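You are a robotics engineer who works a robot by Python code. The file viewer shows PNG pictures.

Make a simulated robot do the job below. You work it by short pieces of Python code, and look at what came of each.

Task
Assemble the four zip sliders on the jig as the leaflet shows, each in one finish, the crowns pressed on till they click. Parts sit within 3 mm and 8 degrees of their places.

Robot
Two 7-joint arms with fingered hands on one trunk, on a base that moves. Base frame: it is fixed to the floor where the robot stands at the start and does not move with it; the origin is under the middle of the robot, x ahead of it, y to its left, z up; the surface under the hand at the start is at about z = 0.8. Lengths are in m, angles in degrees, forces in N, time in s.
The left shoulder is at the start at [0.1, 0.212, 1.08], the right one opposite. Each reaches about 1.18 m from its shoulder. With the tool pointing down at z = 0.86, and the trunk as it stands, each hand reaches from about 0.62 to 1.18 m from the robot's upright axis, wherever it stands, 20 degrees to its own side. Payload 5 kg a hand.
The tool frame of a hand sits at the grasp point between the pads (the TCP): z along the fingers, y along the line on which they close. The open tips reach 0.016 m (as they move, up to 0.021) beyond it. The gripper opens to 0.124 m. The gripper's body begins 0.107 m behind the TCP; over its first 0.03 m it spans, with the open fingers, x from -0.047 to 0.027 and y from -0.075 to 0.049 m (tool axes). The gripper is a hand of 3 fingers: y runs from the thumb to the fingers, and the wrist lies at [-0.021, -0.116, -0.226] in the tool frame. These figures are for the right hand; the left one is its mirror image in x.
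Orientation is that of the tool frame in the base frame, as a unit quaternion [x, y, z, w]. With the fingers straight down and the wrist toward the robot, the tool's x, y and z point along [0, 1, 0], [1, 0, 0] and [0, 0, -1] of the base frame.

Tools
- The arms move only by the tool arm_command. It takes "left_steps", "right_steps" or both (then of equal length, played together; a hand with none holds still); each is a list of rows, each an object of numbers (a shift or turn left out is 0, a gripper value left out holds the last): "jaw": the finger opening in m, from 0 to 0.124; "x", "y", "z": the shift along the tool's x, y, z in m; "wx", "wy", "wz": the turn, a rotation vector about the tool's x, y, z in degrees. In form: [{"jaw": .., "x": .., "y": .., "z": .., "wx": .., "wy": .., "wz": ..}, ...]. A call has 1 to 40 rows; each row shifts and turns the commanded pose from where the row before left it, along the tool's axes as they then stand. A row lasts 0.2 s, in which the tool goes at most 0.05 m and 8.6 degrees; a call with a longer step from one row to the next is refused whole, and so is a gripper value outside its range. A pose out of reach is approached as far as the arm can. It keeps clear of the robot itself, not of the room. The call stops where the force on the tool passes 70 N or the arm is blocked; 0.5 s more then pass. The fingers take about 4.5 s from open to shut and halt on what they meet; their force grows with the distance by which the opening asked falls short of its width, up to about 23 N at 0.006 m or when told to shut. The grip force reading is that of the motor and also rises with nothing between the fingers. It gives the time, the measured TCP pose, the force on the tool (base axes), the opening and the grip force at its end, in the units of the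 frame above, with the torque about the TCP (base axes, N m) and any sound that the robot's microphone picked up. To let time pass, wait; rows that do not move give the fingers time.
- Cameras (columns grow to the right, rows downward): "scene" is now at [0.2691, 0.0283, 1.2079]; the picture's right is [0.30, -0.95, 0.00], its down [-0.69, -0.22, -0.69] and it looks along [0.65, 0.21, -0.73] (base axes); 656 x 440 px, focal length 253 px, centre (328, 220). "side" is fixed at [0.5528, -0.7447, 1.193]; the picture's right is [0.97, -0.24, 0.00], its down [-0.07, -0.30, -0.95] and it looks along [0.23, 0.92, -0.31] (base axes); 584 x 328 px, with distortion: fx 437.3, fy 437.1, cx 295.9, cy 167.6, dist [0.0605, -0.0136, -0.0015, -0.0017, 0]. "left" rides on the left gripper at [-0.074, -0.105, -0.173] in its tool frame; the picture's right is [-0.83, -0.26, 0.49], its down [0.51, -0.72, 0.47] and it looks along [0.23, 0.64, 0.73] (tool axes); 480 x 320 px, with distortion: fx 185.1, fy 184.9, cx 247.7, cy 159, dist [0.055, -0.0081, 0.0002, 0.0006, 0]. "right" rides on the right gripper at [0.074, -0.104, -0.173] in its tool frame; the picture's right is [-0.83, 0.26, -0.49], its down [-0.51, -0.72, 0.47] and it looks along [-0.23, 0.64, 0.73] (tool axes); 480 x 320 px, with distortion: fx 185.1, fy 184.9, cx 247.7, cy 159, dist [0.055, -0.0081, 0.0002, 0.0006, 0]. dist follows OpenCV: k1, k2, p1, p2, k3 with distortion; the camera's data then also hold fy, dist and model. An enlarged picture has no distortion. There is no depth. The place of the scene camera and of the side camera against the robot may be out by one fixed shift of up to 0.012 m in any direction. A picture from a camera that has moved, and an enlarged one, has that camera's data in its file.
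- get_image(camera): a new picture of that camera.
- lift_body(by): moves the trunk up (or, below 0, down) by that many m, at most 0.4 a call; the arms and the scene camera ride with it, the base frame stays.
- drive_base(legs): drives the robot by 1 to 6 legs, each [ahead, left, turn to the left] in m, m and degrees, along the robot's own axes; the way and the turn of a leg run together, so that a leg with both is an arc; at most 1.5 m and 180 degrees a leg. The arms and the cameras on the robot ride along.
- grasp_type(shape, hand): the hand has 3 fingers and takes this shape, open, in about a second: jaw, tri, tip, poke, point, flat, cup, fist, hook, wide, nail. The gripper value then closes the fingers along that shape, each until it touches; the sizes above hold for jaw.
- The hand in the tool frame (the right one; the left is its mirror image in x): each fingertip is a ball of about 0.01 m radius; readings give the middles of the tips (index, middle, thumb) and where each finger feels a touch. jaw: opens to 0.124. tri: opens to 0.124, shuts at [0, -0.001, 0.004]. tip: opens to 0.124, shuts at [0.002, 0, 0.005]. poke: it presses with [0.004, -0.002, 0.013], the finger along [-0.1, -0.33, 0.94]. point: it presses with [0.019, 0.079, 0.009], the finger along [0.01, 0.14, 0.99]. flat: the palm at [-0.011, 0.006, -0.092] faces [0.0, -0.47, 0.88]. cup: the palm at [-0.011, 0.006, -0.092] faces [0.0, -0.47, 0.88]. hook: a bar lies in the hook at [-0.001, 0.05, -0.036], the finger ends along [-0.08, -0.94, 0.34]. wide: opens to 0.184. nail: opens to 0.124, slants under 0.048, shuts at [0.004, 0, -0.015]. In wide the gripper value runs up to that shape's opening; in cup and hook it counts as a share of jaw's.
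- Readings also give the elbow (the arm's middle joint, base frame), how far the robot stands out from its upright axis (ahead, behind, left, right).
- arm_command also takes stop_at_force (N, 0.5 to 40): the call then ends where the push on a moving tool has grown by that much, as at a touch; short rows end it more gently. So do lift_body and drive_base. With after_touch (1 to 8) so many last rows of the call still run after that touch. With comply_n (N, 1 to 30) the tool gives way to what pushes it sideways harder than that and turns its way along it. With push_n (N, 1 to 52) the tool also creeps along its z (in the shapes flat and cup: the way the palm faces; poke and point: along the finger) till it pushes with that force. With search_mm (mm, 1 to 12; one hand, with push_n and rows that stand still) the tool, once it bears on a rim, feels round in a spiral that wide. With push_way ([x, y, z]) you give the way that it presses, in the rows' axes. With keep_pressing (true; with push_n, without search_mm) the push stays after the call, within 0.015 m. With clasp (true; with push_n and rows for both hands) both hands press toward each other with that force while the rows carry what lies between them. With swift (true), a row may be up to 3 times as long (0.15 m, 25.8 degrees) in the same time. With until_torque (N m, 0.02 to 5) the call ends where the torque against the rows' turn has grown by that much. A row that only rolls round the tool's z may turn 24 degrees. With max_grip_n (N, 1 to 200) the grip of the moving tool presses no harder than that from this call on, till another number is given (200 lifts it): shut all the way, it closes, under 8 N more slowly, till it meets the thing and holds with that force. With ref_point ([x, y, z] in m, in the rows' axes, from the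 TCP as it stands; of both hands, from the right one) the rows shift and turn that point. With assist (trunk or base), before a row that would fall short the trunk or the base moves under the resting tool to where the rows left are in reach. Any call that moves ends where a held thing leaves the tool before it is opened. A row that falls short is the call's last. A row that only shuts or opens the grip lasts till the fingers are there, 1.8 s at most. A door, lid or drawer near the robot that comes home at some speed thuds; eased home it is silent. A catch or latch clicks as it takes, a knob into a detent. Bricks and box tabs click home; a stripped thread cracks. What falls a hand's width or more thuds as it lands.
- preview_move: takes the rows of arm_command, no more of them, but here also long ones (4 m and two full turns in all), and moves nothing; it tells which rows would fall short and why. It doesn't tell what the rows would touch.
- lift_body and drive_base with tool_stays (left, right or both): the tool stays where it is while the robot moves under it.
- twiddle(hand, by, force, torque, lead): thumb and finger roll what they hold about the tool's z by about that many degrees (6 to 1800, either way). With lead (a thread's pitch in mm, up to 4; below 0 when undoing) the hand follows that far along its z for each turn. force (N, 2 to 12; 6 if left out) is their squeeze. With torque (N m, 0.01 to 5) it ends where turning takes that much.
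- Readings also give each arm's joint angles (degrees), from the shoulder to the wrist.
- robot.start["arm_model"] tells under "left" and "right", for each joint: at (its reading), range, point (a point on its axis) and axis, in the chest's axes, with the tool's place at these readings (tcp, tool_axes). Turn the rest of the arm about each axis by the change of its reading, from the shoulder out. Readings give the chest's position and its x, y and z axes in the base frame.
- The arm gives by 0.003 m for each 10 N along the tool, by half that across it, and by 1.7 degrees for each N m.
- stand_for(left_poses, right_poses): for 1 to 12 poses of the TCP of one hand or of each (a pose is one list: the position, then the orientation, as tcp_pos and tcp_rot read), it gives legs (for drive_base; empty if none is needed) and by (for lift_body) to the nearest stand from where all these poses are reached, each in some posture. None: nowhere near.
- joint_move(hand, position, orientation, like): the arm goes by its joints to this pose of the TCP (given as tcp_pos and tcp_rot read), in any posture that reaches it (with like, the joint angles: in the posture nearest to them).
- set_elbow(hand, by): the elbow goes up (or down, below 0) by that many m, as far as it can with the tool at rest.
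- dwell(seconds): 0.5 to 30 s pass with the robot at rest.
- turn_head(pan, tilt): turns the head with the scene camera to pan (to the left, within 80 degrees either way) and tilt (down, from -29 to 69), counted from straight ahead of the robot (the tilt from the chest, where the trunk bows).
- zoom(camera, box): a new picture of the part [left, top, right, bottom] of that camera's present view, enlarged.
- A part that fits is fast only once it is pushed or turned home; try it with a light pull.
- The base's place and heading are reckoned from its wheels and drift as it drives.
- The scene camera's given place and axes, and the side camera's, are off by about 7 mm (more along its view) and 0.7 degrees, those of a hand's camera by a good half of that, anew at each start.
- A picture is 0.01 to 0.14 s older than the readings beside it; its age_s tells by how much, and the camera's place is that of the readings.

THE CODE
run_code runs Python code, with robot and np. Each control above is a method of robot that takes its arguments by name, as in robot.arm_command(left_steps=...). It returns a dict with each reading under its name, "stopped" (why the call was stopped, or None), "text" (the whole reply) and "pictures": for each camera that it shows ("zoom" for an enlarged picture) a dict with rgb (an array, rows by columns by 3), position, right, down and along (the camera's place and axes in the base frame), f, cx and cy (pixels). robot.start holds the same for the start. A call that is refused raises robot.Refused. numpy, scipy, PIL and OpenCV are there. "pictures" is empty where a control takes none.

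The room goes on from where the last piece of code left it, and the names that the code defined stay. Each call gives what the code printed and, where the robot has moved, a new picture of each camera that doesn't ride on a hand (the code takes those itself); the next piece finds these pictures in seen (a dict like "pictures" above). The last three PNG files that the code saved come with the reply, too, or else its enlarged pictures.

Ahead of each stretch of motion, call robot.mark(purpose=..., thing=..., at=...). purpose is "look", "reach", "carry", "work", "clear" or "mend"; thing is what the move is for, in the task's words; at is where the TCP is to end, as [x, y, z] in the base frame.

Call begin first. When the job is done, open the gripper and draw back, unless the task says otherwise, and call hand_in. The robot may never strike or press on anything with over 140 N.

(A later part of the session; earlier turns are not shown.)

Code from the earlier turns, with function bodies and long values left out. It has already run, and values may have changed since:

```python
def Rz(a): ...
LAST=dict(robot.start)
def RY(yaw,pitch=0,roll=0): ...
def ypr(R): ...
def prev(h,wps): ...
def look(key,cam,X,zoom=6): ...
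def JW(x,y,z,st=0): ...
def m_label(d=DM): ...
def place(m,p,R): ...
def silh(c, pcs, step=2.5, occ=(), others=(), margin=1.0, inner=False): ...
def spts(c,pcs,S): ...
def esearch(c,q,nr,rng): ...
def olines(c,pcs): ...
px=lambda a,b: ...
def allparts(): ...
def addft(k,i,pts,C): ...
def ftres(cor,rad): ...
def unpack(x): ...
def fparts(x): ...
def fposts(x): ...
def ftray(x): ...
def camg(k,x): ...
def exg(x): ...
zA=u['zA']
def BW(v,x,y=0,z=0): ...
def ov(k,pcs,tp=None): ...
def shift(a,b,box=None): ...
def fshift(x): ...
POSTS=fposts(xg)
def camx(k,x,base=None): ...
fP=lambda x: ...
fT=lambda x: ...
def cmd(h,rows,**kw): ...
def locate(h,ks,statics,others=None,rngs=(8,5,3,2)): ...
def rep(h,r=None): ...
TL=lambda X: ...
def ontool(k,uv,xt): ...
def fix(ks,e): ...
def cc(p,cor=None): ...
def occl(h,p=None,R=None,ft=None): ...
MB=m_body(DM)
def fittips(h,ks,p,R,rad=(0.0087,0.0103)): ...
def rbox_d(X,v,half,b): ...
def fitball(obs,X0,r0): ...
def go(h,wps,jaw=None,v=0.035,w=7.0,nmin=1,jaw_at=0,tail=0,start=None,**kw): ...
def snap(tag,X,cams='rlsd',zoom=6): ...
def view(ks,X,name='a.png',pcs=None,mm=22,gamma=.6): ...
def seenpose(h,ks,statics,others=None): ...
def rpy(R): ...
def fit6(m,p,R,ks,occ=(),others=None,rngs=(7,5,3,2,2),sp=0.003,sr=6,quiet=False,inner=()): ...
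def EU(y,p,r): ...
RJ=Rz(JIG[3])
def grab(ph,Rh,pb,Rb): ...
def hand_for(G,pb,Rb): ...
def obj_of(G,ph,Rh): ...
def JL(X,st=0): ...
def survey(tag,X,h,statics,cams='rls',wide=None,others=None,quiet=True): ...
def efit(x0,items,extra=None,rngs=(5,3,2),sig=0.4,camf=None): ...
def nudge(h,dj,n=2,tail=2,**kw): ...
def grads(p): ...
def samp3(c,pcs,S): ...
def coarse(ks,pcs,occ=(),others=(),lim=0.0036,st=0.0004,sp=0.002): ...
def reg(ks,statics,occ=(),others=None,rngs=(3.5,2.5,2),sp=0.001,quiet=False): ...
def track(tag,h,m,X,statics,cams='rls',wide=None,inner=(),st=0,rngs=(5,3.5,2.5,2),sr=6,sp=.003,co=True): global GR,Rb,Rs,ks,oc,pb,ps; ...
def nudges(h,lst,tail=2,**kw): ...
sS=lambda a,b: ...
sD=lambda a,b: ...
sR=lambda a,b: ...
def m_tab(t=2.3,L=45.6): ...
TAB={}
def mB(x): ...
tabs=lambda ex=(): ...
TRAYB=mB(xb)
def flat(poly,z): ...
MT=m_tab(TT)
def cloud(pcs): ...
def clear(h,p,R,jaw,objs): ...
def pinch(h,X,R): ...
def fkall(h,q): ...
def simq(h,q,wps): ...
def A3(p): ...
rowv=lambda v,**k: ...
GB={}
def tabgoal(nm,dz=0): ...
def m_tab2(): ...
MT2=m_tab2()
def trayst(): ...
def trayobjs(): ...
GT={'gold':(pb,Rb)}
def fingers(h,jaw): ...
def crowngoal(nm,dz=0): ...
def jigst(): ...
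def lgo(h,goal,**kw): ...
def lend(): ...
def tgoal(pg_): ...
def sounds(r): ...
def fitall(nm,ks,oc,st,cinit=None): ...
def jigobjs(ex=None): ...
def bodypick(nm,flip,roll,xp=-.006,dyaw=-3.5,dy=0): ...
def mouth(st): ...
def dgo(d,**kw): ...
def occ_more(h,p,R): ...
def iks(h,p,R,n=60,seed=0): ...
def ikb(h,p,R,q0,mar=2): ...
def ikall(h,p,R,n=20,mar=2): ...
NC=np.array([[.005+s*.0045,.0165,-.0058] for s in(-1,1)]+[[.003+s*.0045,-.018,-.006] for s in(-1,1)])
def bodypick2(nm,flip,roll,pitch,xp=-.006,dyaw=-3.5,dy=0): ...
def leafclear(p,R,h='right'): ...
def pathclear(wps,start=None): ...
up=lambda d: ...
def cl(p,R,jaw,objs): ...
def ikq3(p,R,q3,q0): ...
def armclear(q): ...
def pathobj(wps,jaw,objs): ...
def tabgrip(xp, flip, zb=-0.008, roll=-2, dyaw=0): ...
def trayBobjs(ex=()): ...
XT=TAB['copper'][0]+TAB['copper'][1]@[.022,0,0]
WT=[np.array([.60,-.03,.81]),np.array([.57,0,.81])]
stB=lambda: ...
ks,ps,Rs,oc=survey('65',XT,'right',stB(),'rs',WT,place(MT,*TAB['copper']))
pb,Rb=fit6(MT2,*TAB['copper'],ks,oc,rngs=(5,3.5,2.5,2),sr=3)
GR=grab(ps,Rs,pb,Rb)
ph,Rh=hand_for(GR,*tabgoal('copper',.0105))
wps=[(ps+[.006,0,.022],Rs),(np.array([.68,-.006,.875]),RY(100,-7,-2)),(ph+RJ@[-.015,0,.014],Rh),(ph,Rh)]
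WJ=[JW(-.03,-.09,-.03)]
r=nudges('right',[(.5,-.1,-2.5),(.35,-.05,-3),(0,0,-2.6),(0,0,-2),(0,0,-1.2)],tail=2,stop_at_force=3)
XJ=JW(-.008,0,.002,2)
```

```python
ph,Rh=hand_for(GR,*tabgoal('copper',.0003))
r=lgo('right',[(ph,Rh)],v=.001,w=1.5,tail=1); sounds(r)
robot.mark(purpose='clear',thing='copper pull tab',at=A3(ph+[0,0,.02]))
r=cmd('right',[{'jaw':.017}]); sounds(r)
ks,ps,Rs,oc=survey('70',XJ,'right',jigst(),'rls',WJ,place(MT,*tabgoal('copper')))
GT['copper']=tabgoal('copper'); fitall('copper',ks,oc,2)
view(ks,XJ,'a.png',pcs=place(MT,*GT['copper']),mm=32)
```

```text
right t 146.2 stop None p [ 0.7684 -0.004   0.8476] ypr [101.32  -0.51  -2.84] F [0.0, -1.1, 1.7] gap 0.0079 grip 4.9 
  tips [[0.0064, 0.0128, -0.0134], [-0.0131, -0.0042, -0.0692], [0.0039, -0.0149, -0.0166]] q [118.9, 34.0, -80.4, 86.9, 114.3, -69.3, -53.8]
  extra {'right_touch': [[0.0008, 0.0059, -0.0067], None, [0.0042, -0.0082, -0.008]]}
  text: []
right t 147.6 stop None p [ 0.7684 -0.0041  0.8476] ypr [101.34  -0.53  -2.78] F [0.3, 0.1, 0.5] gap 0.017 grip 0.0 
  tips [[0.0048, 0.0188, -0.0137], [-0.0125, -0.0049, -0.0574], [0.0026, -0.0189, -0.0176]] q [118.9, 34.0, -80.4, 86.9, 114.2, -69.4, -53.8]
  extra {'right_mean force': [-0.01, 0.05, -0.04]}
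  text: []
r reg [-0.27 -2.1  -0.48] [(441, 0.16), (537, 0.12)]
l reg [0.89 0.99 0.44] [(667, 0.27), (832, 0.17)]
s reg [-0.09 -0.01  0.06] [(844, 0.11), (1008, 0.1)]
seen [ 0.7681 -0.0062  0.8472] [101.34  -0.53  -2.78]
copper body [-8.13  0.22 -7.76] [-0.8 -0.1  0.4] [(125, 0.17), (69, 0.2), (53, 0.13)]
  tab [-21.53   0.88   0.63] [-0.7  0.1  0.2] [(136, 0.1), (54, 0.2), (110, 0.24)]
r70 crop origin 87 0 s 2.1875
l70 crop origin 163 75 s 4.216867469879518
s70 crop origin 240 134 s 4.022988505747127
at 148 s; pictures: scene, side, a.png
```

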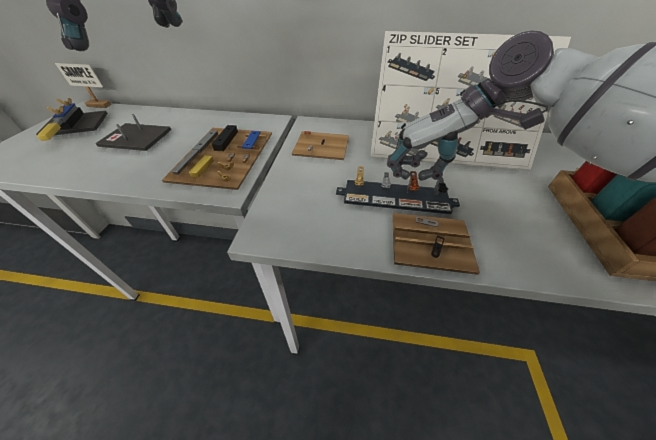

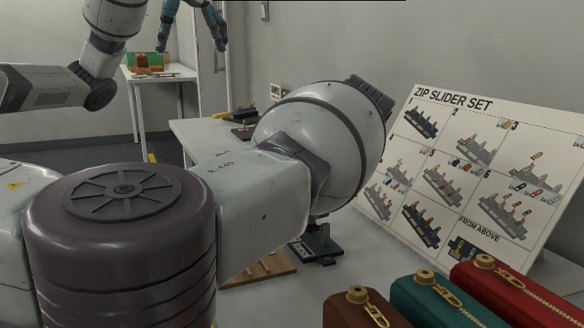

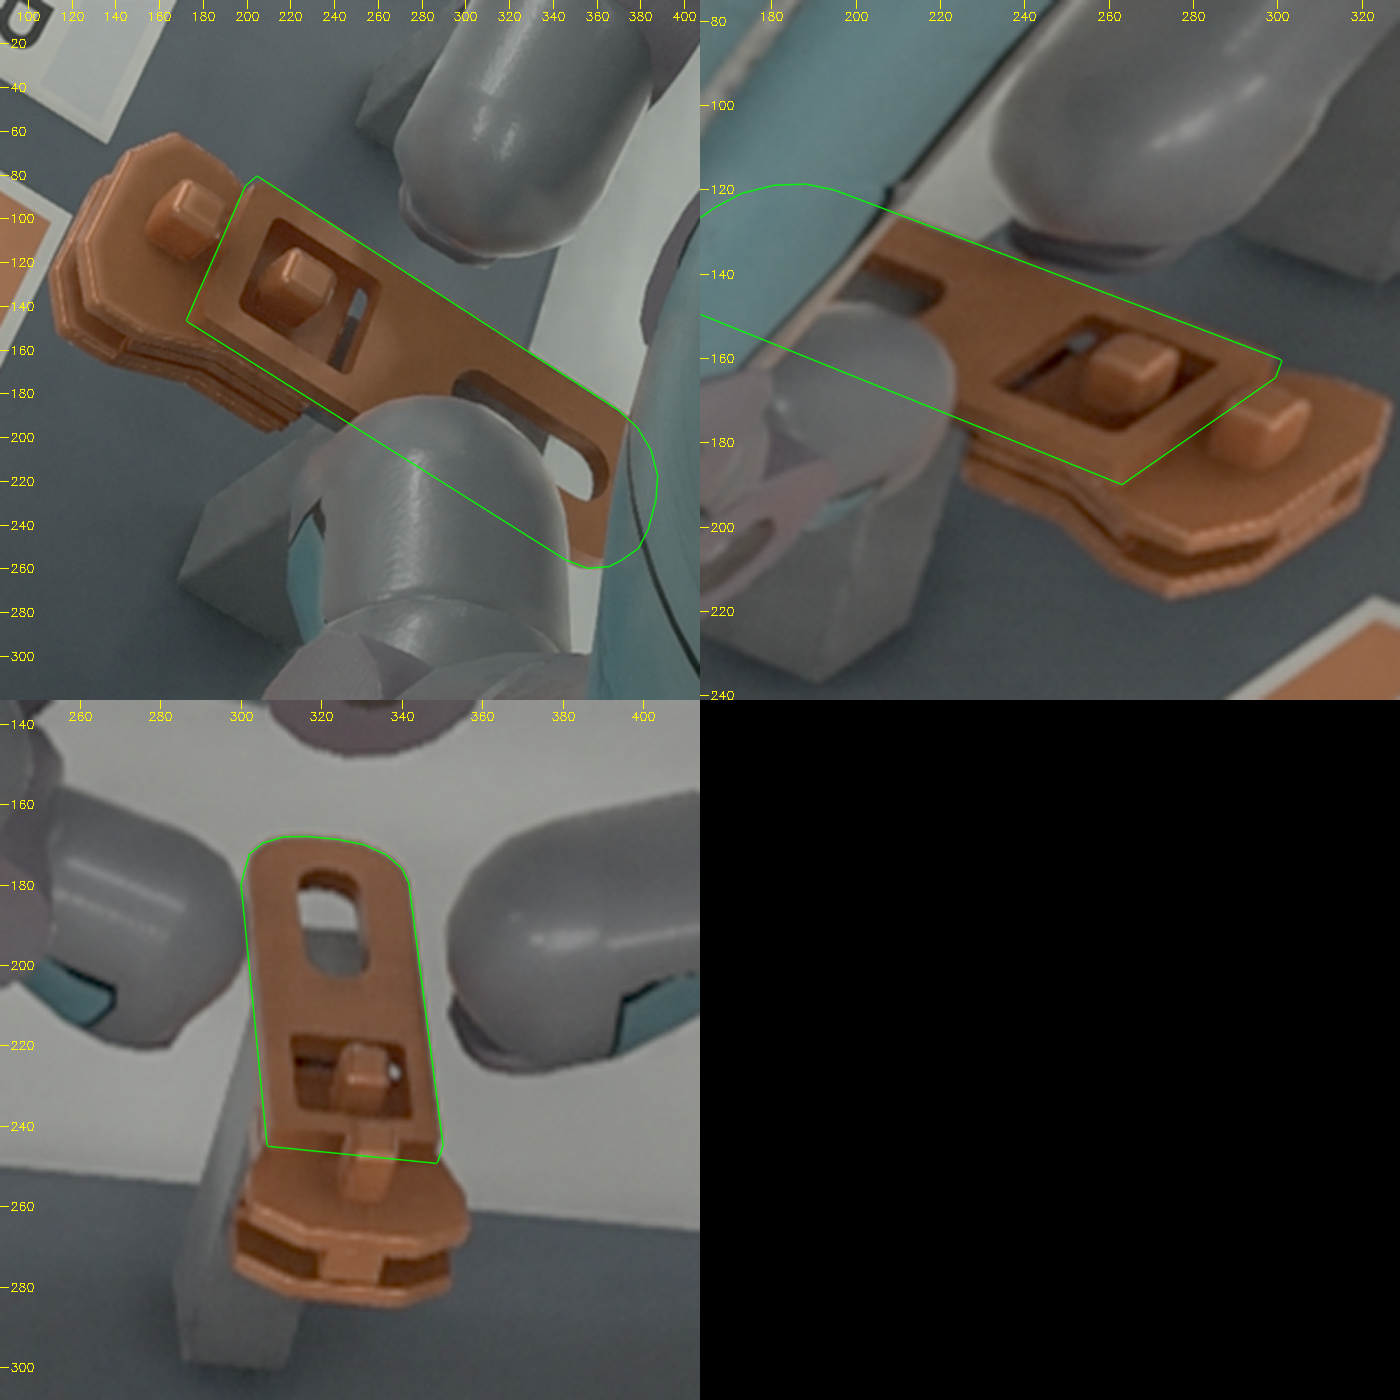

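```python
print('gold tab',JL(GT['gold'][0],0))
G=tabgrip(.0305,True,-.0072); pk,Rk=hand_for(G,*TAB['black'])
p1=ps+[0,0,.022]
wps=[(p1+[-.006,-.003,.012],Rs),(np.array([.68,-.05,.87]),RY(90,-9,-5)),(pk+[.002,0,.03],Rk),(pk+[0,0,.02],Rk)]
print(min(armclear(q) for q in simq('right',LAST['right_joint angles'],wps+[(pk,Rk)])),simq('right',LAST['right_joint angles'],wps+[(pk,Rk)])[-1].round(0))
rr=prev('right',wps+[(pk,Rk)]); assert 'every row' in rr['text']
r=cmd('right',[up(.004),up(.008),up(.010)]); sounds(r); ps=p1
assert r['stopped'] is None and 'right_touch' not in r
robot.mark(purpose='reach',thing='black pull tab',at=A3(pk))
r=lgo('right',wps,v=.03,w=7,tail=1); sounds(r)
GT['black']=None
XT=TAB['black'][0]+TAB['black'][1]@[.025,0,0]; WT=[np.array([.60,-.09,.81]),np.array([.60,-.02,.81])]
ks,ps,Rs,oc=survey('71',XT,'right',stB(),'rs',WT,place(MT,*TAB['black'])); lend()
pb,Rb=fit6(MT2,TAB['black'][0]+coarse(ks,place(MT2,*TAB['black']),oc),TAB['black'][1],ks,oc,rngs=(5,3.5,2.5,2),sr=3)
view(ks,XT,'a.png',pcs=TRAYB[1:]+place(MT,pb,Rb),mm=40)
```

```text
gold tab [-20.65  -0.91   0.24]
0.114 [115.  60. -86. 129.  79. -43. -17.]
every row is in reach
right fingertips at the last pose, as now bent (base frame): [[0.609, -0.054, 0.821], [0.612, -0.084, 0.865], [0.606, -0.092, 0.82]]
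right t 148.7 stop None p [ 0.7684 -0.0055  0.8683] ypr [101.3   -0.45  -2.73] F [-0.1, 0.0, -0.1] gap 0.0171 grip 0.1 
  tips [[0.0048, 0.0188, -0.0137], [-0.0131, -0.0051, -0.0561], [0.003, -0.0184, -0.0168]] q [120.4, 34.1, -80.2, 87.0, 115.1, -70.3, -53.0]
  text: []
right t 150.6 stop None p [ 0.6155 -0.07    0.8264] ypr [ 83.1  -15.32  -6.5 ] F [-0.5, 0.2, -0.7] gap 0.0171 grip 0.1 
  tips [[0.0048, 0.0188, -0.0137], [-0.0131, -0.0051, -0.0561], [0.003, -0.0184, -0.0168]] q [115.9, 59.4, -84.6, 129.1, 80.0, -44.7, -16.8]
  text: []
r reg [-1.   -2.36 -0.29] [(123, 0.17), (125, 0.15), (164, 0.1)]
s reg [-0.32 -0.1   0.57] [(403, 0.15), (323, 0.14), (335, 0.15)]
seen [ 0.6145 -0.0723  0.8261] [ 83.1  -15.32  -6.5 ]
move err [-0.77 -0.66 -1.79] [-0.05 -0.24 -0.01] dq [ -4.5  25.3  -4.4  42.1 -35.1  25.6  36.2]
fit [ 0.6379 -0.0762  0.8205] ypr [170.4  14.9  -7.1] sd [0.02 0.01 0.02] [0.2 0.1 0.1] [('r71', 202, 0.21), ('s71', 222, 0.37)]
r71 crop origin 83 0 s 2.1875
s71 crop origin 197 96 s 2.7777777777777777
at 151 s; pictures: scene, side, a.png
```

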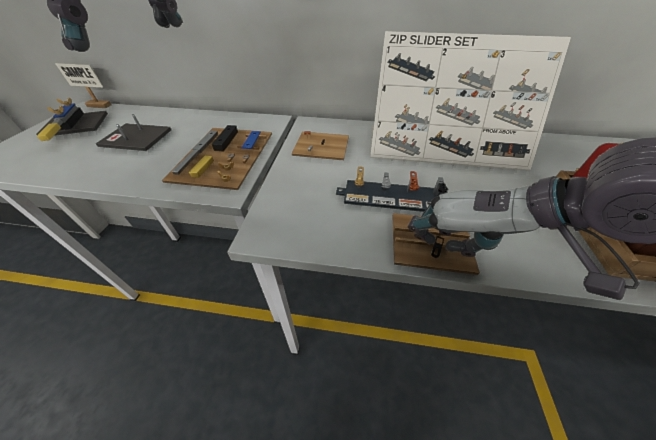

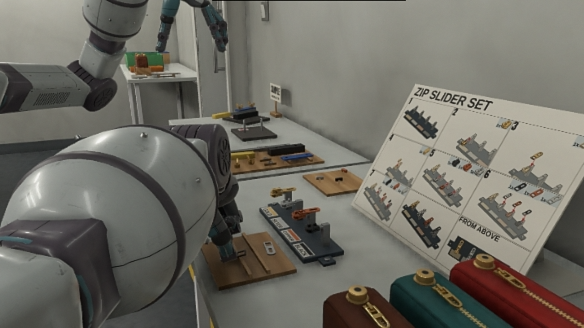

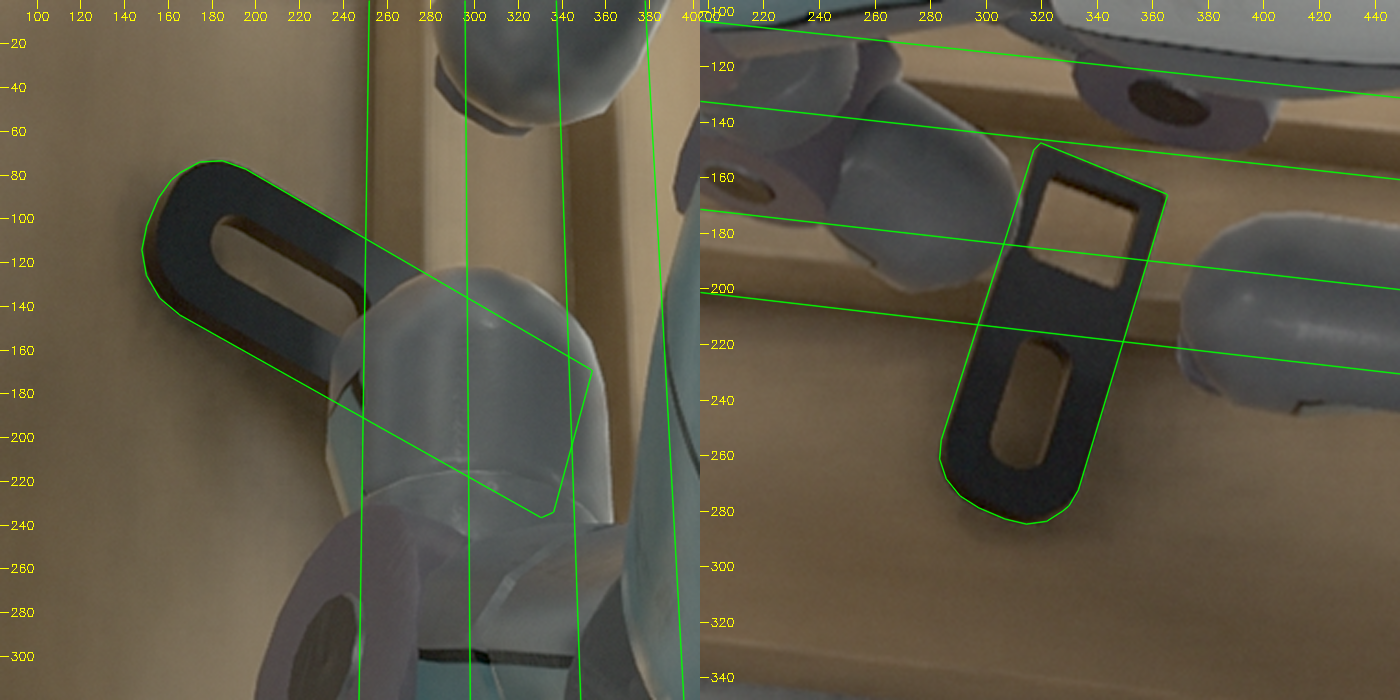

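```python
ks,ps,Rs,oc=survey('72',XT,'right',stB(),'rsd',WT,place(MT,*TAB['black']))
pb,Rb=fit6(MT2,pb,EU(170.6,15,-4.8),ks,oc,rngs=(4,3,2.5,2),sr=1)
V=pb+MT[0][0]@Rb.T; print('lowest',V[:,2].min()-.0002-zA)
for xp in(.029,.0305,.032):
  for zb in(-.0072,-.0066):
    G=tabgrip(xp,True,zb,roll=-2); pk,Rk=hand_for(G,pb,EU(170.6,15,-4.8)); print(xp,zb,pk,ypr(Rk).round(1),((pk+NC@Rk.T)[:,2]-zA).round(4),cl(pk,Rk,.017,trayBobjs()))
view(ks,XT,'a.png',pcs=TRAYB+place(MT,pb,Rb),mm=40)
```

```text
r reg [-0.99 -2.35 -0.3 ] [(122, 0.16), (125, 0.18), (164, 0.08)]
s reg [-0.31 -0.1   0.56] [(407, 0.16), (328, 0.15), (336, 0.14)]
d reg [ 0.23 -1.25  0.07] [(322, 0.17), (265, 0.16), (184, 0.1)]
seen [ 0.6145 -0.0723  0.8261] [ 83.1  -15.32  -6.5 ]
fit [ 0.6377 -0.0761  0.8207] ypr [170.5  15.3  -6.1] sd [0.02 0.01 0.02] [0.1 0.1 0.1] [('r72', 203, 0.46), ('s72', 220, 0.28), ('d72', 109, 0.55)]
lowest -0.0006380612655190188
0.029 -0.0072 [ 0.6162 -0.0708  0.8075] [ 82.4 -15.1  -6.5] [0.0057 0.0034 0.0025 0.0001] {'rail1:i1': 1.4}
0.029 -0.0066 [ 0.616  -0.0709  0.8081] [ 82.4 -15.1  -6.5] [0.0063 0.0039 0.003  0.0007] {'rail1:i1': 1.8}
0.0305 -0.0072 [ 0.6147 -0.0706  0.8071] [ 82.4 -15.1  -6.5] [ 0.0053  0.003   0.0021 -0.0003] {'rail1:i1': 2.4}
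0.0305 -0.0066 [ 0.6146 -0.0707  0.8077] [ 82.4 -15.1  -6.5] [0.0059 0.0036 0.0026 0.0003] {'rail1:i1': 2.8}
0.032 -0.0072 [ 0.6133 -0.0704  0.8067] [ 82.4 -15.1  -6.5] [ 0.0049  0.0026  0.0017 -0.0006] {'rail1:i1': 3.5}
0.032 -0.0066 [ 0.6131 -0.0704  0.8073] [ 82.4 -15.1  -6.5] [ 0.0055  0.0032  0.0023 -0.0001] {'rail1:i1': 3.9}
r72 crop origin 83 0 s 2.1875
s72 crop origin 197 96 s 2.7777777777777777
d72 crop origin 152 24 s 2.5179856115107913
at 151 s; pictures: a.png
```

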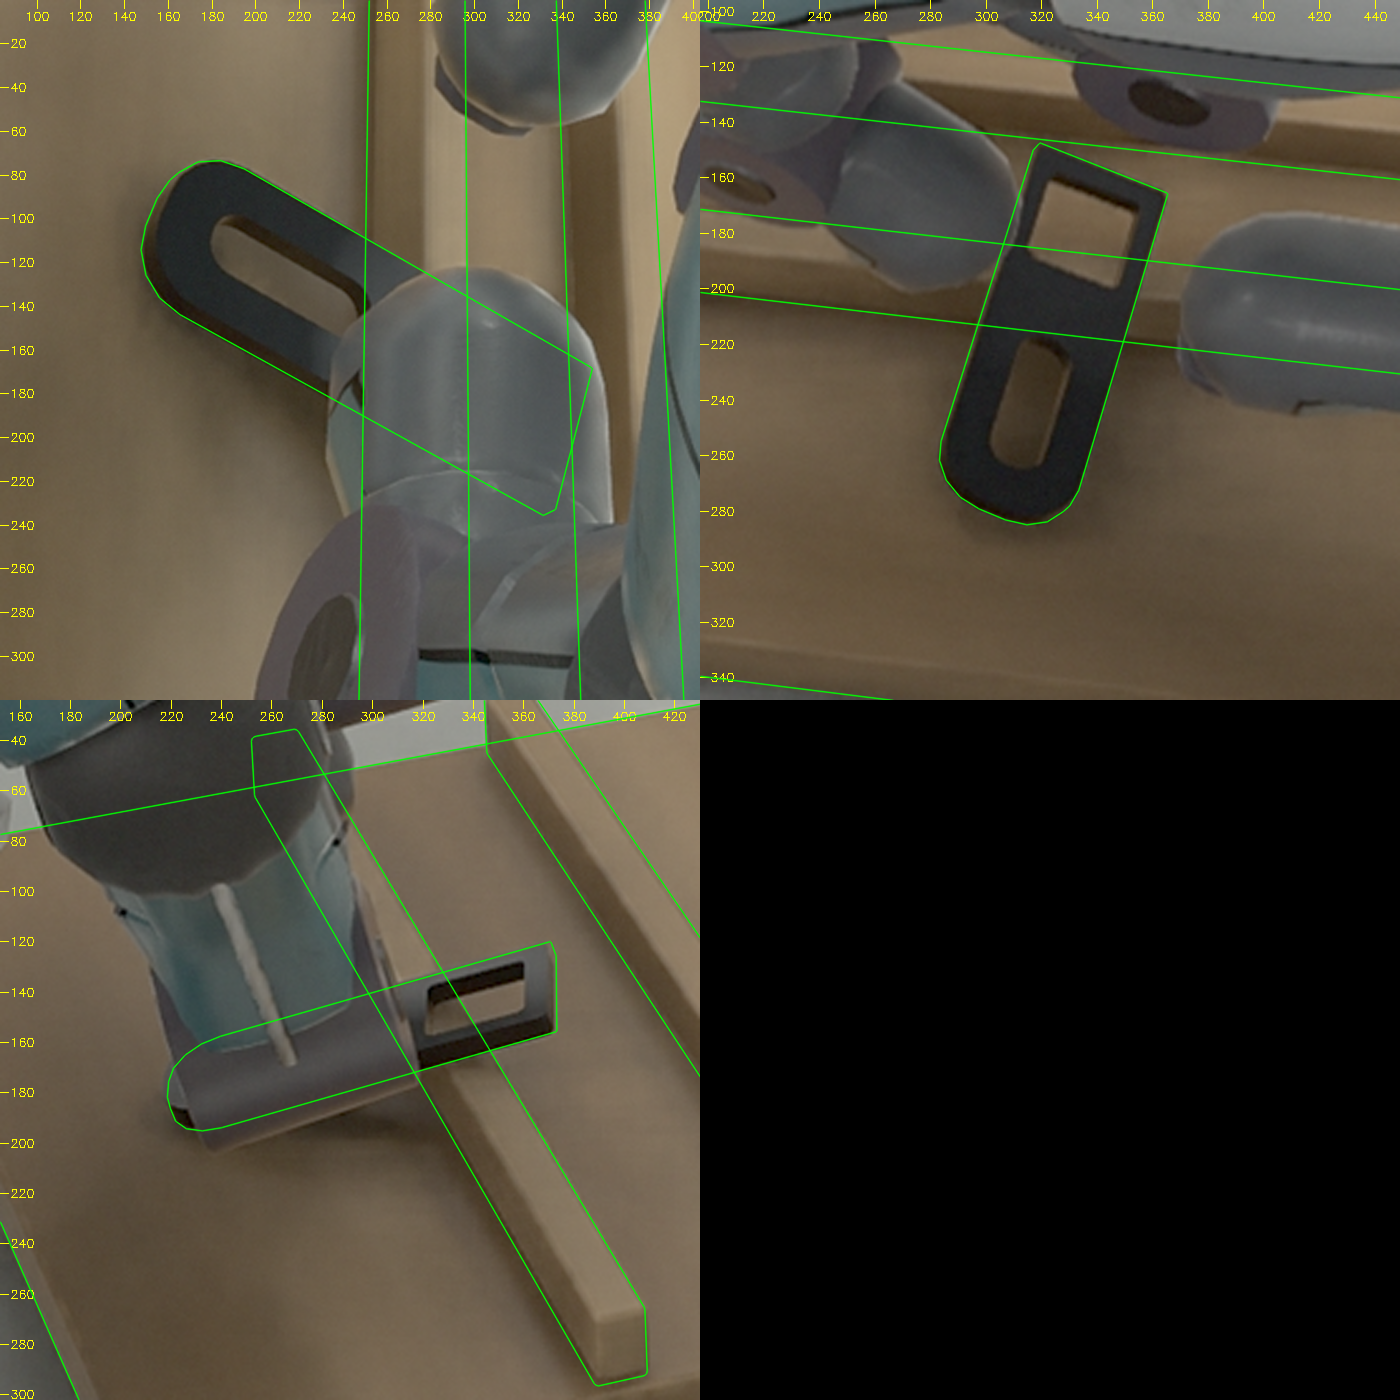

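```python
TAB['black']=(pb,EU(170.5,15.1,-5.0))
G=tabgrip(.0293,True,-.0072,roll=-1.3); pk,Rk=hand_for(G,*TAB['black'])
r=lgo('right',[(pk+[-.0008,0,.011],Rk),(pk+[0,0,.0003],Rk)],v=.006,tail=1,stop_at_force=3); sounds(r)
ks,ps,Rs,oc=survey('73',XT,'right',stB(),'rsd',WT,place(MT,*TAB['black'])); lend()
pb,Rb=fit6(MT2,*TAB['black'],ks,oc,rngs=(4,3,2.5,2),sr=1); GR=grab(ps,Rs,pb,Rb)
print('tab x=29 in tool',(GR[0]+GR[1]@[.029,0,0])*1000)
view(ks,XT,'a.png',pcs=place(MT,pb,Rb),mm=30)
```

```text
right t 151.8 stop None p [ 0.6178 -0.069   0.8087] ypr [ 82.19 -14.86  -6.43] F [-0.4, 0.1, -0.5] gap 0.0171 grip 0.0 
  tips [[0.0048, 0.0188, -0.0137], [-0.0131, -0.0051, -0.0561], [0.003, -0.0184, -0.0168]] q [114.3, 58.9, -85.2, 128.4, 77.7, -44.2, -15.4]
  text: []
r reg [-0.36 -2.   -0.44] [(123, 0.17), (124, 0.22), (162, 0.1)]
s reg [-0.31 -0.    0.62] [(412, 0.15), (320, 0.14), (346, 0.14)]
d reg [ 0.21 -1.25  0.05] [(257, 0.14), (241, 0.16), (111, 0.08)]
seen [ 0.6174 -0.071   0.8082] [ 82.19 -14.86  -6.43]
move err [ 1.47 -0.44  0.56] [0.46 0.18 0.08] dq [-1.6 -0.5 -0.6 -0.7 -2.3  0.5  1.4]
fit [ 0.6374 -0.0765  0.8208] ypr [170.4  14.6  -6. ] sd [0.02 0.01 0.02] [0.1 0.1 0.1] [('r73', 206, 0.26), ('s73', 180, 0.56), ('d73', 104, 0.27)]
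tab x=29 in tool [ 5.8775 -1.1822 -7.2211]
r73 crop origin 86 0 s 2.2151898734177213
s73 crop origin 235 128 s 3.723404255319149
d73 crop origin 187 59 s 3.3653846153846154
at 152 s; pictures: scene, side, a.png
```

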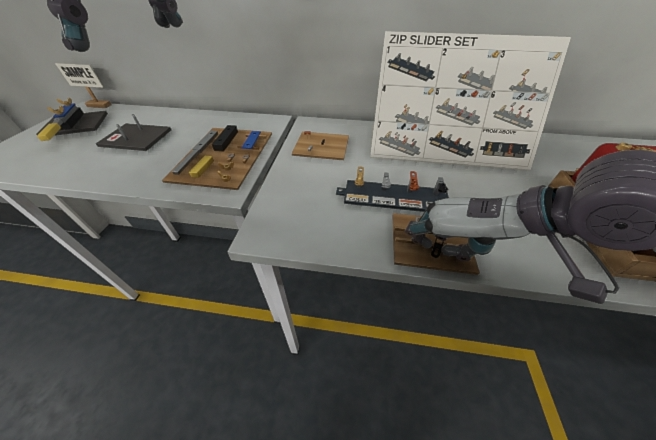

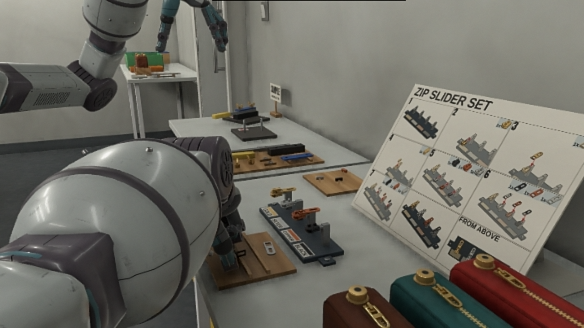

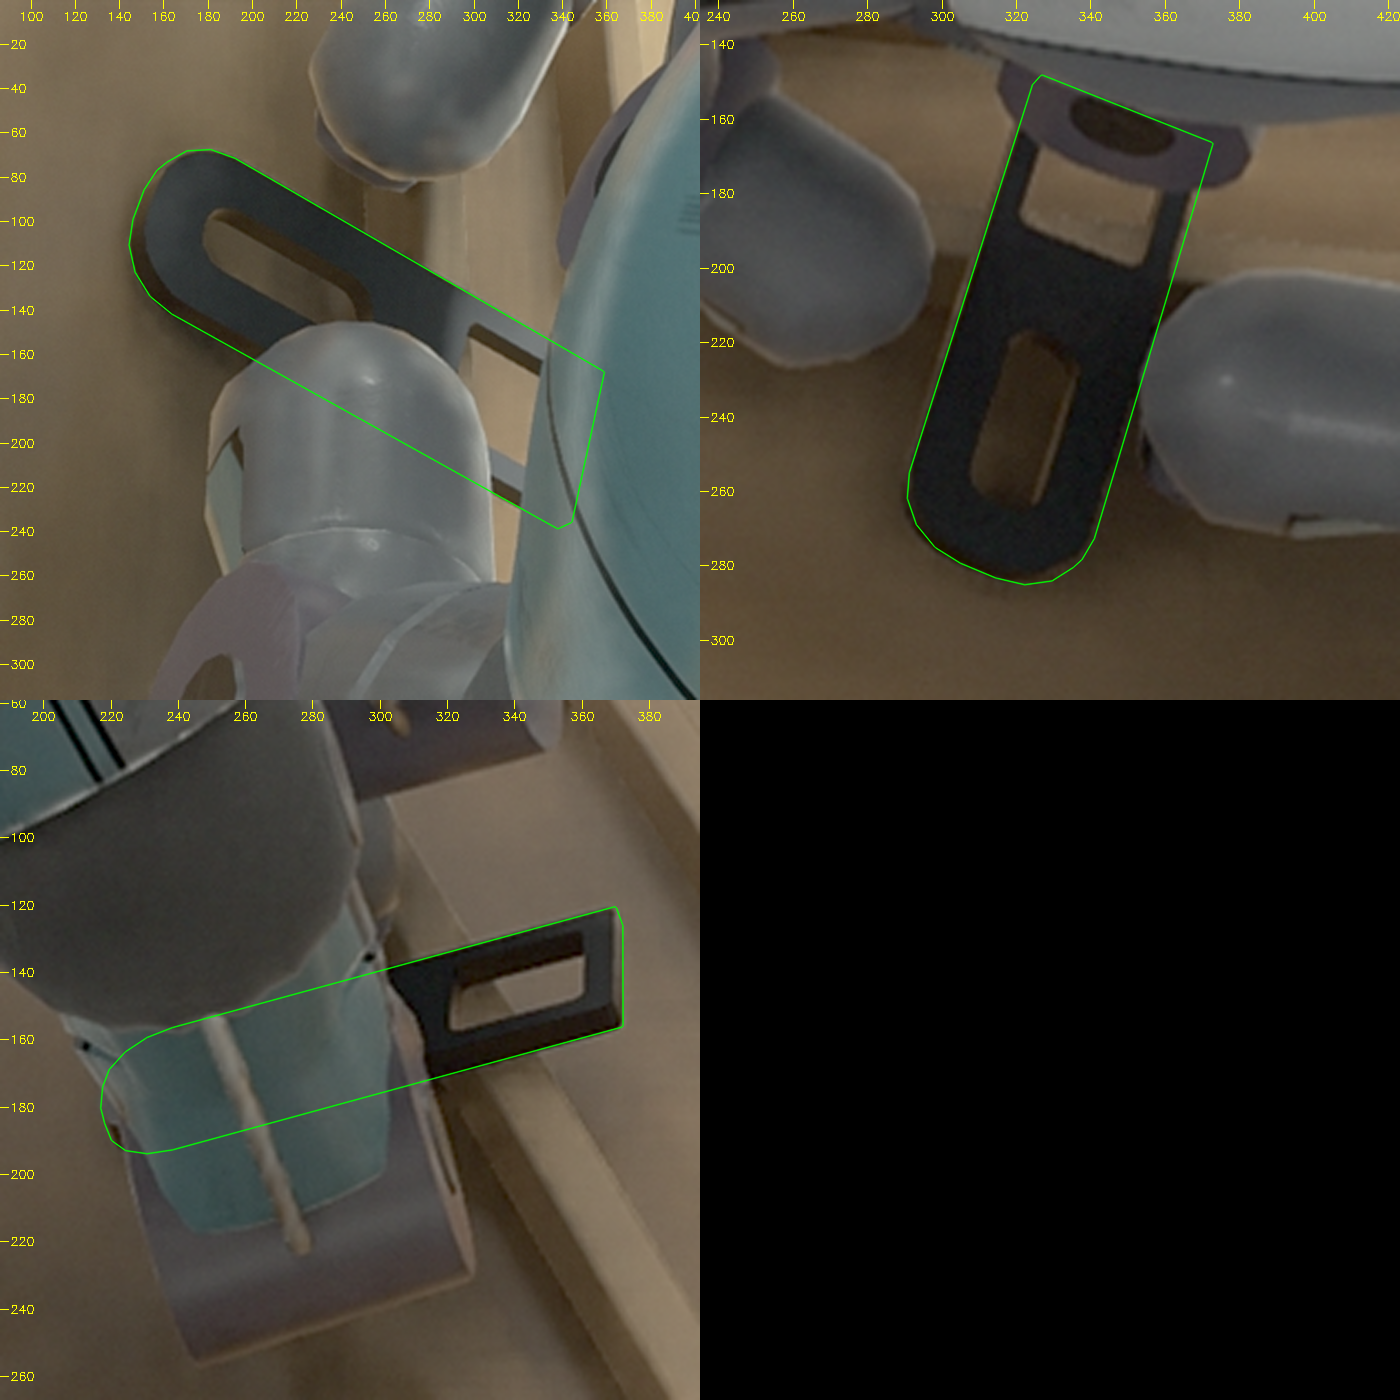

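```python
r=cmd('right',[{'jaw':0.0},{'x':0.0},{'x':0.0}],max_grip_n=5); sounds(r)
assert r['stopped'] is None and .0055<r['right_finger_gap']<.012
robot.mark(purpose='carry',thing='black pull tab',at=A3(hand_for(GR,*tabgoal('black'))[0]))
r=cmd('right',[up(.002),up(.005),up(.008)]); sounds(r)
track('74','right',MT2,XT+[0,0,.015],stB(),cams='rsd',wide=WT,sr=4)
print('tab x=29 in tool',(GR[0]+GR[1]@[.029,0,0])*1000)
view(ks,XT+[0,0,.015],'a.png',pcs=place(MT,pb,Rb),mm=30)
def jigfit(nm,st,cams='sld'):
    kj=[]
    for c in cams:
        look(c+'j',{'s':'scene','l':'left','d':'side','r':'right'}[c],JW(-.012,0,0,st)); reg([c+'j'],POSTS,oc,jigst()[len(POSTS):],quiet=True,sp=.0003 if c=='d' else .001); kj.append(c+'j')
    fitall(nm,kj,oc,st); return kj
kj=jigfit('black',3); view(kj,JW(-.012,0,0,3),'b.png',pcs=place(MB,*GB['black']),mm=30)
```

```text
right t 153.6 stop None p [ 0.617  -0.0681  0.8094] ypr [ 82.23 -14.82  -6.33] F [-0.1, 0.7, 0.8] gap 0.0081 grip 4.5 
  tips [[0.0053, 0.0131, -0.0138], [-0.0125, -0.0045, -0.0685], [0.0032, -0.016, -0.0162]] q [114.4, 58.9, -85.2, 128.5, 77.7, -44.2, -15.4]
  extra {'right_mean force': [0.05, 0.08, 0.47], 'right_touch': [[0.0004, 0.006, -0.006], None, [-0.0008, -0.0081, -0.006]]}
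  text: []
right t 154.7 stop None p [ 0.6159 -0.0688  0.8245] ypr [ 82.15 -14.84  -6.4 ] F [0.2, 0.1, -0.8] gap 0.0075 grip 5.4 
  tips [[0.0053, 0.0131, -0.0138], [-0.0127, -0.0037, -0.0687], [0.0032, -0.016, -0.0162]] q [116.6, 59.0, -85.4, 128.8, 79.4, -44.8, -15.1]
  extra {'right_touch': [[0.0, 0.0059, -0.0065], None, [0.0007, -0.0091, -0.0065]]}
  text: []
r reg [ 0.54 -2.74 -0.34] [(117, 0.15), (165, 0.09)]
s reg [-0.35 -0.    0.55] [(399, 0.17), (323, 0.16), (323, 0.12)]
d reg [ 0.23 -1.17  0.03] [(233, 0.13), (269, 0.19), (184, 0.09)]
seen [ 0.6164 -0.0715  0.8241] [ 82.15 -14.84  -6.4 ]
fit [ 0.6355 -0.074   0.8364] ypr [173.8  15.3  -8.9] sd [0.03 0.02 0.02] [0.2 0.1 0.1] [('r74', 109, 0.57), ('s74', 145, 0.52), ('d74', 94, 0.52)]
pred [-138.27 -168.48  -16.93] [161.6  14.5  -6. ] fit [-138.71 -165.36  -17.27] [165.1  15.3  -8.9]
tab x=29 in tool [ 7.2703 -0.106  -6.7442]
r74 crop origin 81 0 s 2.229299363057325
s74 crop origin 230 125 s 3.6082474226804124
d74 crop origin 183 58 s 3.3333333333333335
black body [-8.03 -0.07 -7.83] [1.3 0.2 0.2] [(82, 0.2), (100, 0.21), (98, 0.29)]
sj crop origin 245 134 s 4.216867469879518
lj crop origin 322 88 s 4.430379746835443
dj crop origin 188 62 s 3.4653465346534653
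at 155 s; pictures: scene, side, a.png, b.png
```

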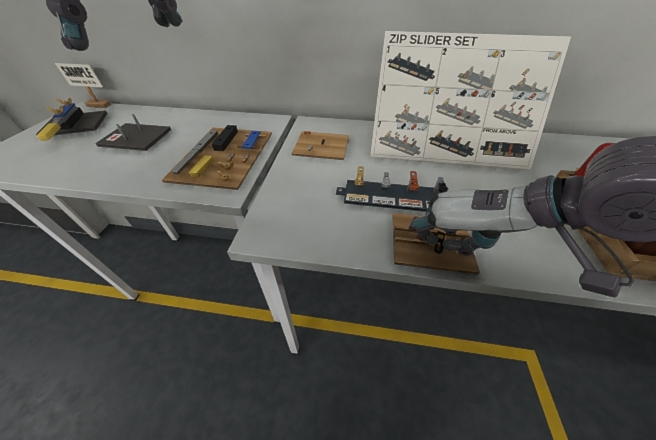

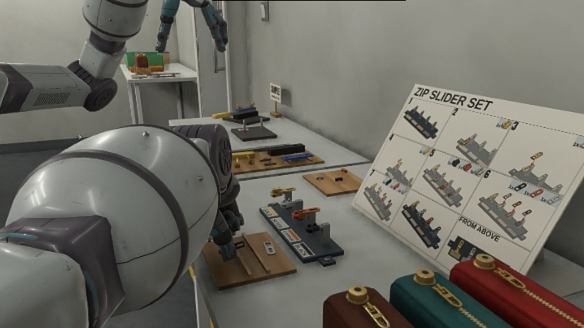

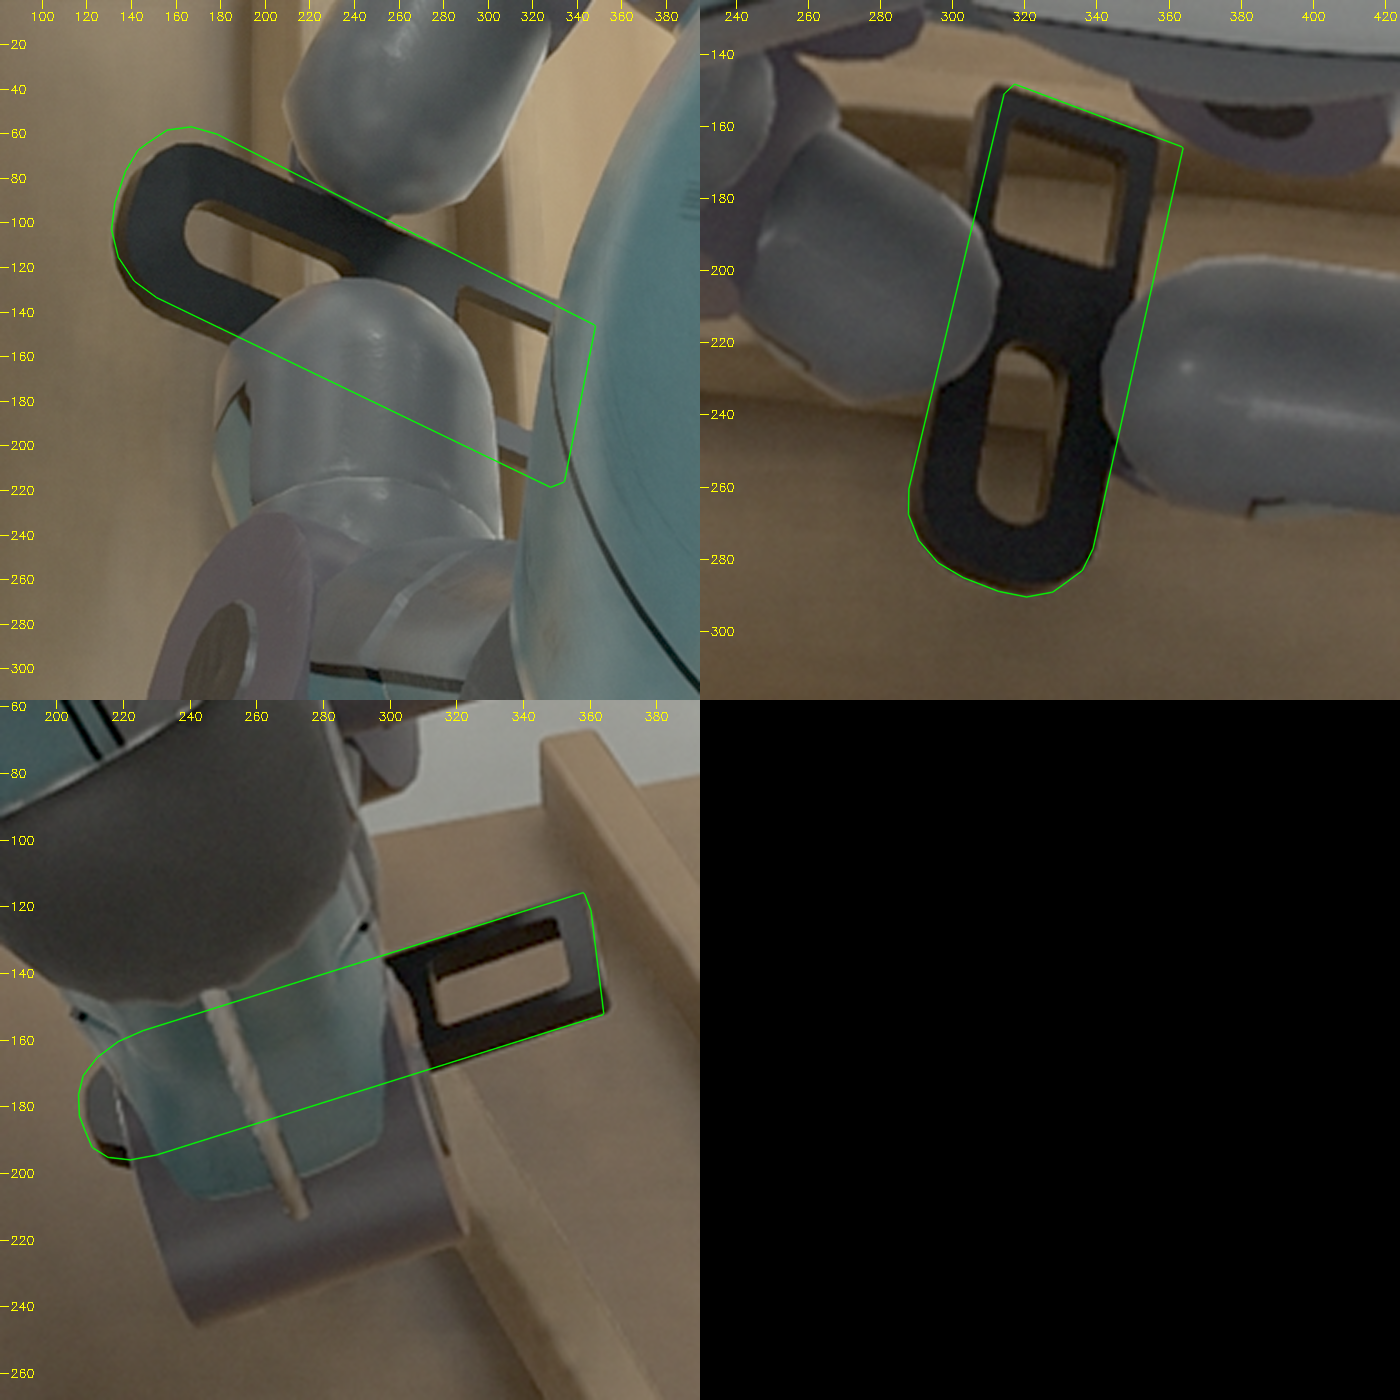

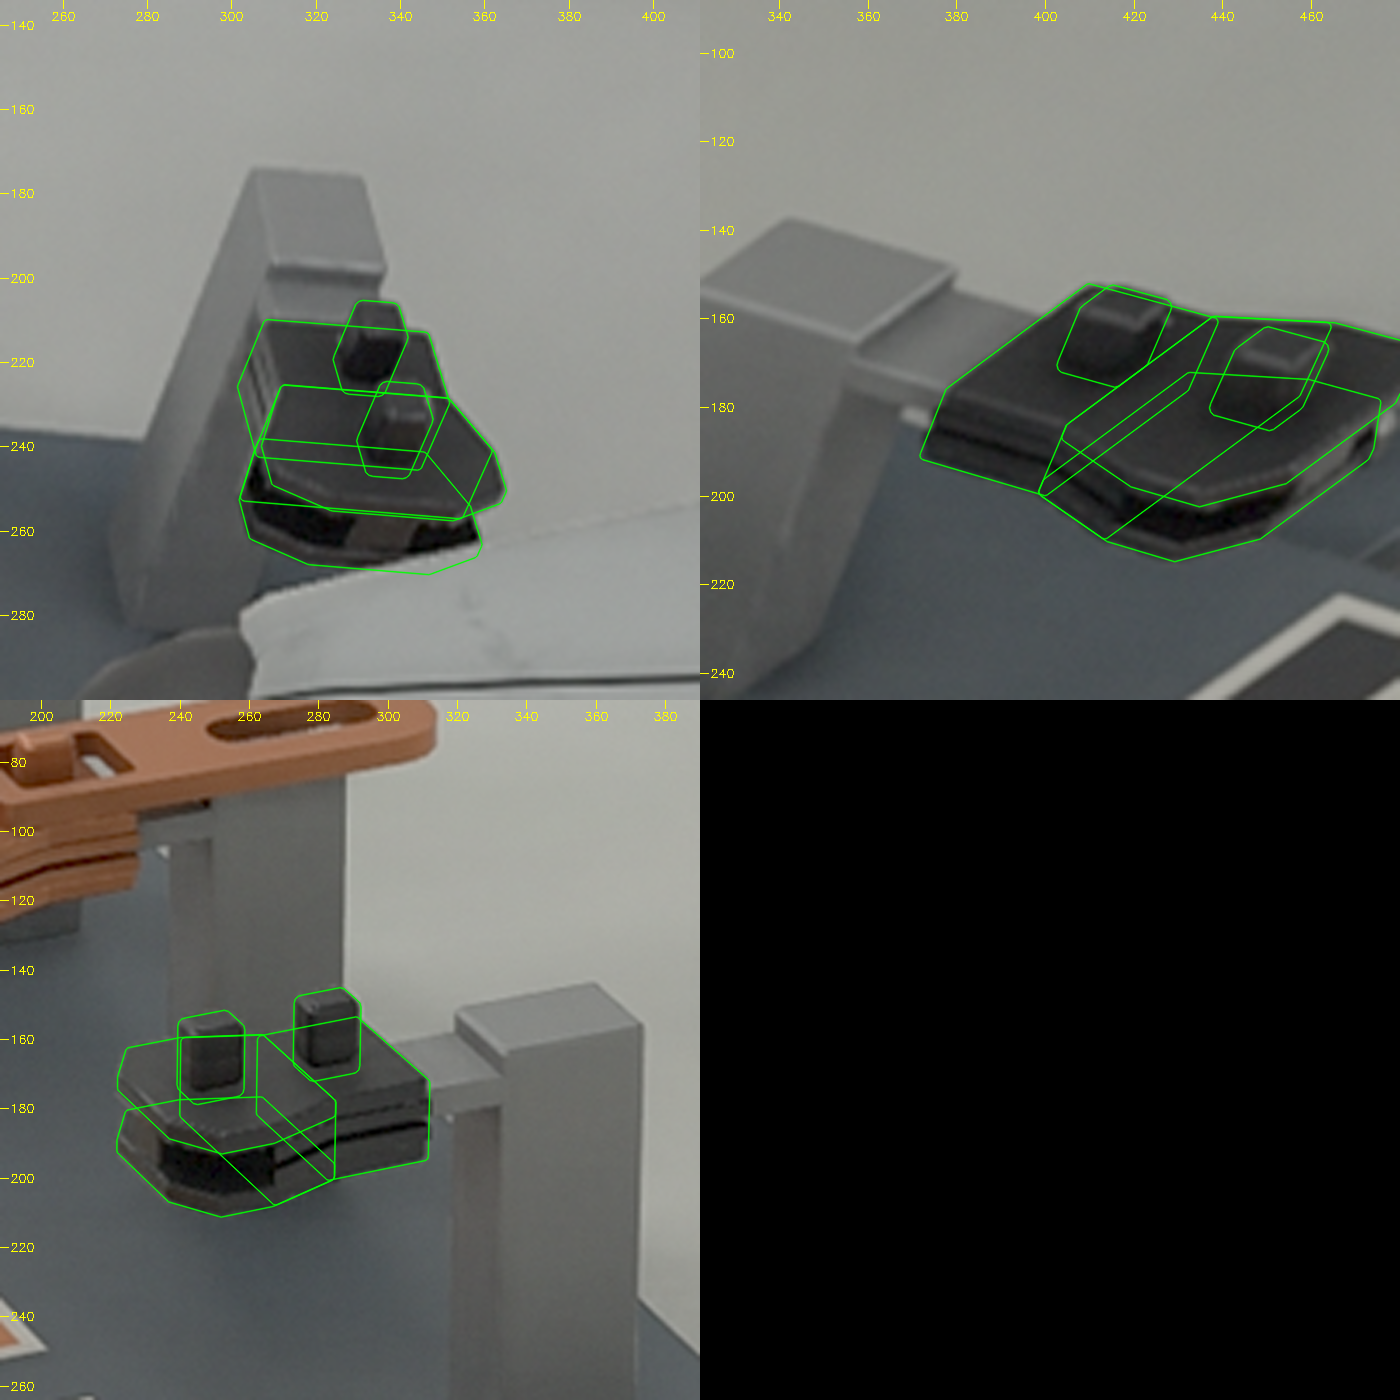

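```python
c=pb+Rb@[.022,0,0]; R1=Rb@Rz(3.5); 
pb,Rb=fit6(MT2,c-R1@[.022,0,0],R1,ks,oc,rngs=(6,4,3,2.5,2),sr=3); GR=grab(ps,Rs,pb,Rb)
print('tab x=29 in tool',(GR[0]+GR[1]@[.029,0,0])*1000)
view(ks,XT+[0,0,.015],'a.png',pcs=place(MT,pb,Rb),mm=30)
ph,Rh=hand_for(GR,*tabgoal('black',.0115)); pe,_=hand_for(GR,*tabgoal('black',.0005)); print(ph,ypr(Rh),cl(pe,Rh,.008,jigobjs()),cl(pe,Rh,.017,jigobjs()))
wps=[(ps+[.003,0,.02],Rs),(np.array([.66,-.07,.885]),RY(35,-8,-4)),(np.array([.73,-.068,.895]),RY(-40,-2,-3)),(ph+RJ@[-.006,0,.016],RY(ypr(Rh)[0]+5,*ypr(Rh)[1:])),(ph,Rh)]
print(pathobj(wps,.008,jigobjs()),pathclear(wps)); qs=simq('right',LAST['right_joint angles'],wps); print(min(armclear(q) for q in qs),qs[-1].round(0))
rr=prev('right',wps+[(pe,Rh)])
```

```text
fit [ 0.6366 -0.0722  0.8359] ypr [177.4  16.5  -7.7] sd [0.02 0.01 0.01] [0.1 0.1 0.1] [('r74', 149, 0.6), ('s74', 165, 0.3), ('d74', 101, 0.58)]
tab x=29 in tool [ 6.4782 -0.0049 -5.4467]
r74 crop origin 81 0 s 2.229299363057325
s74 crop origin 230 125 s 3.6082474226804124
d74 crop origin 183 58 s 3.3333333333333335
[ 0.7758 -0.0662  0.8596] [-87.3811   0.6749   2.9535] {'post3:i1': 3.6} {}
{} 125
0.163 [ 133.   22.  -98.   92.   81. -115.  154.]
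every row is in reach
right fingertips at the last pose, as now bent (base frame): [[0.784, -0.079, 0.862], [0.763, -0.066, 0.917], [0.779, -0.051, 0.865]]
at 155 s; pictures: scene, side, a.png
```

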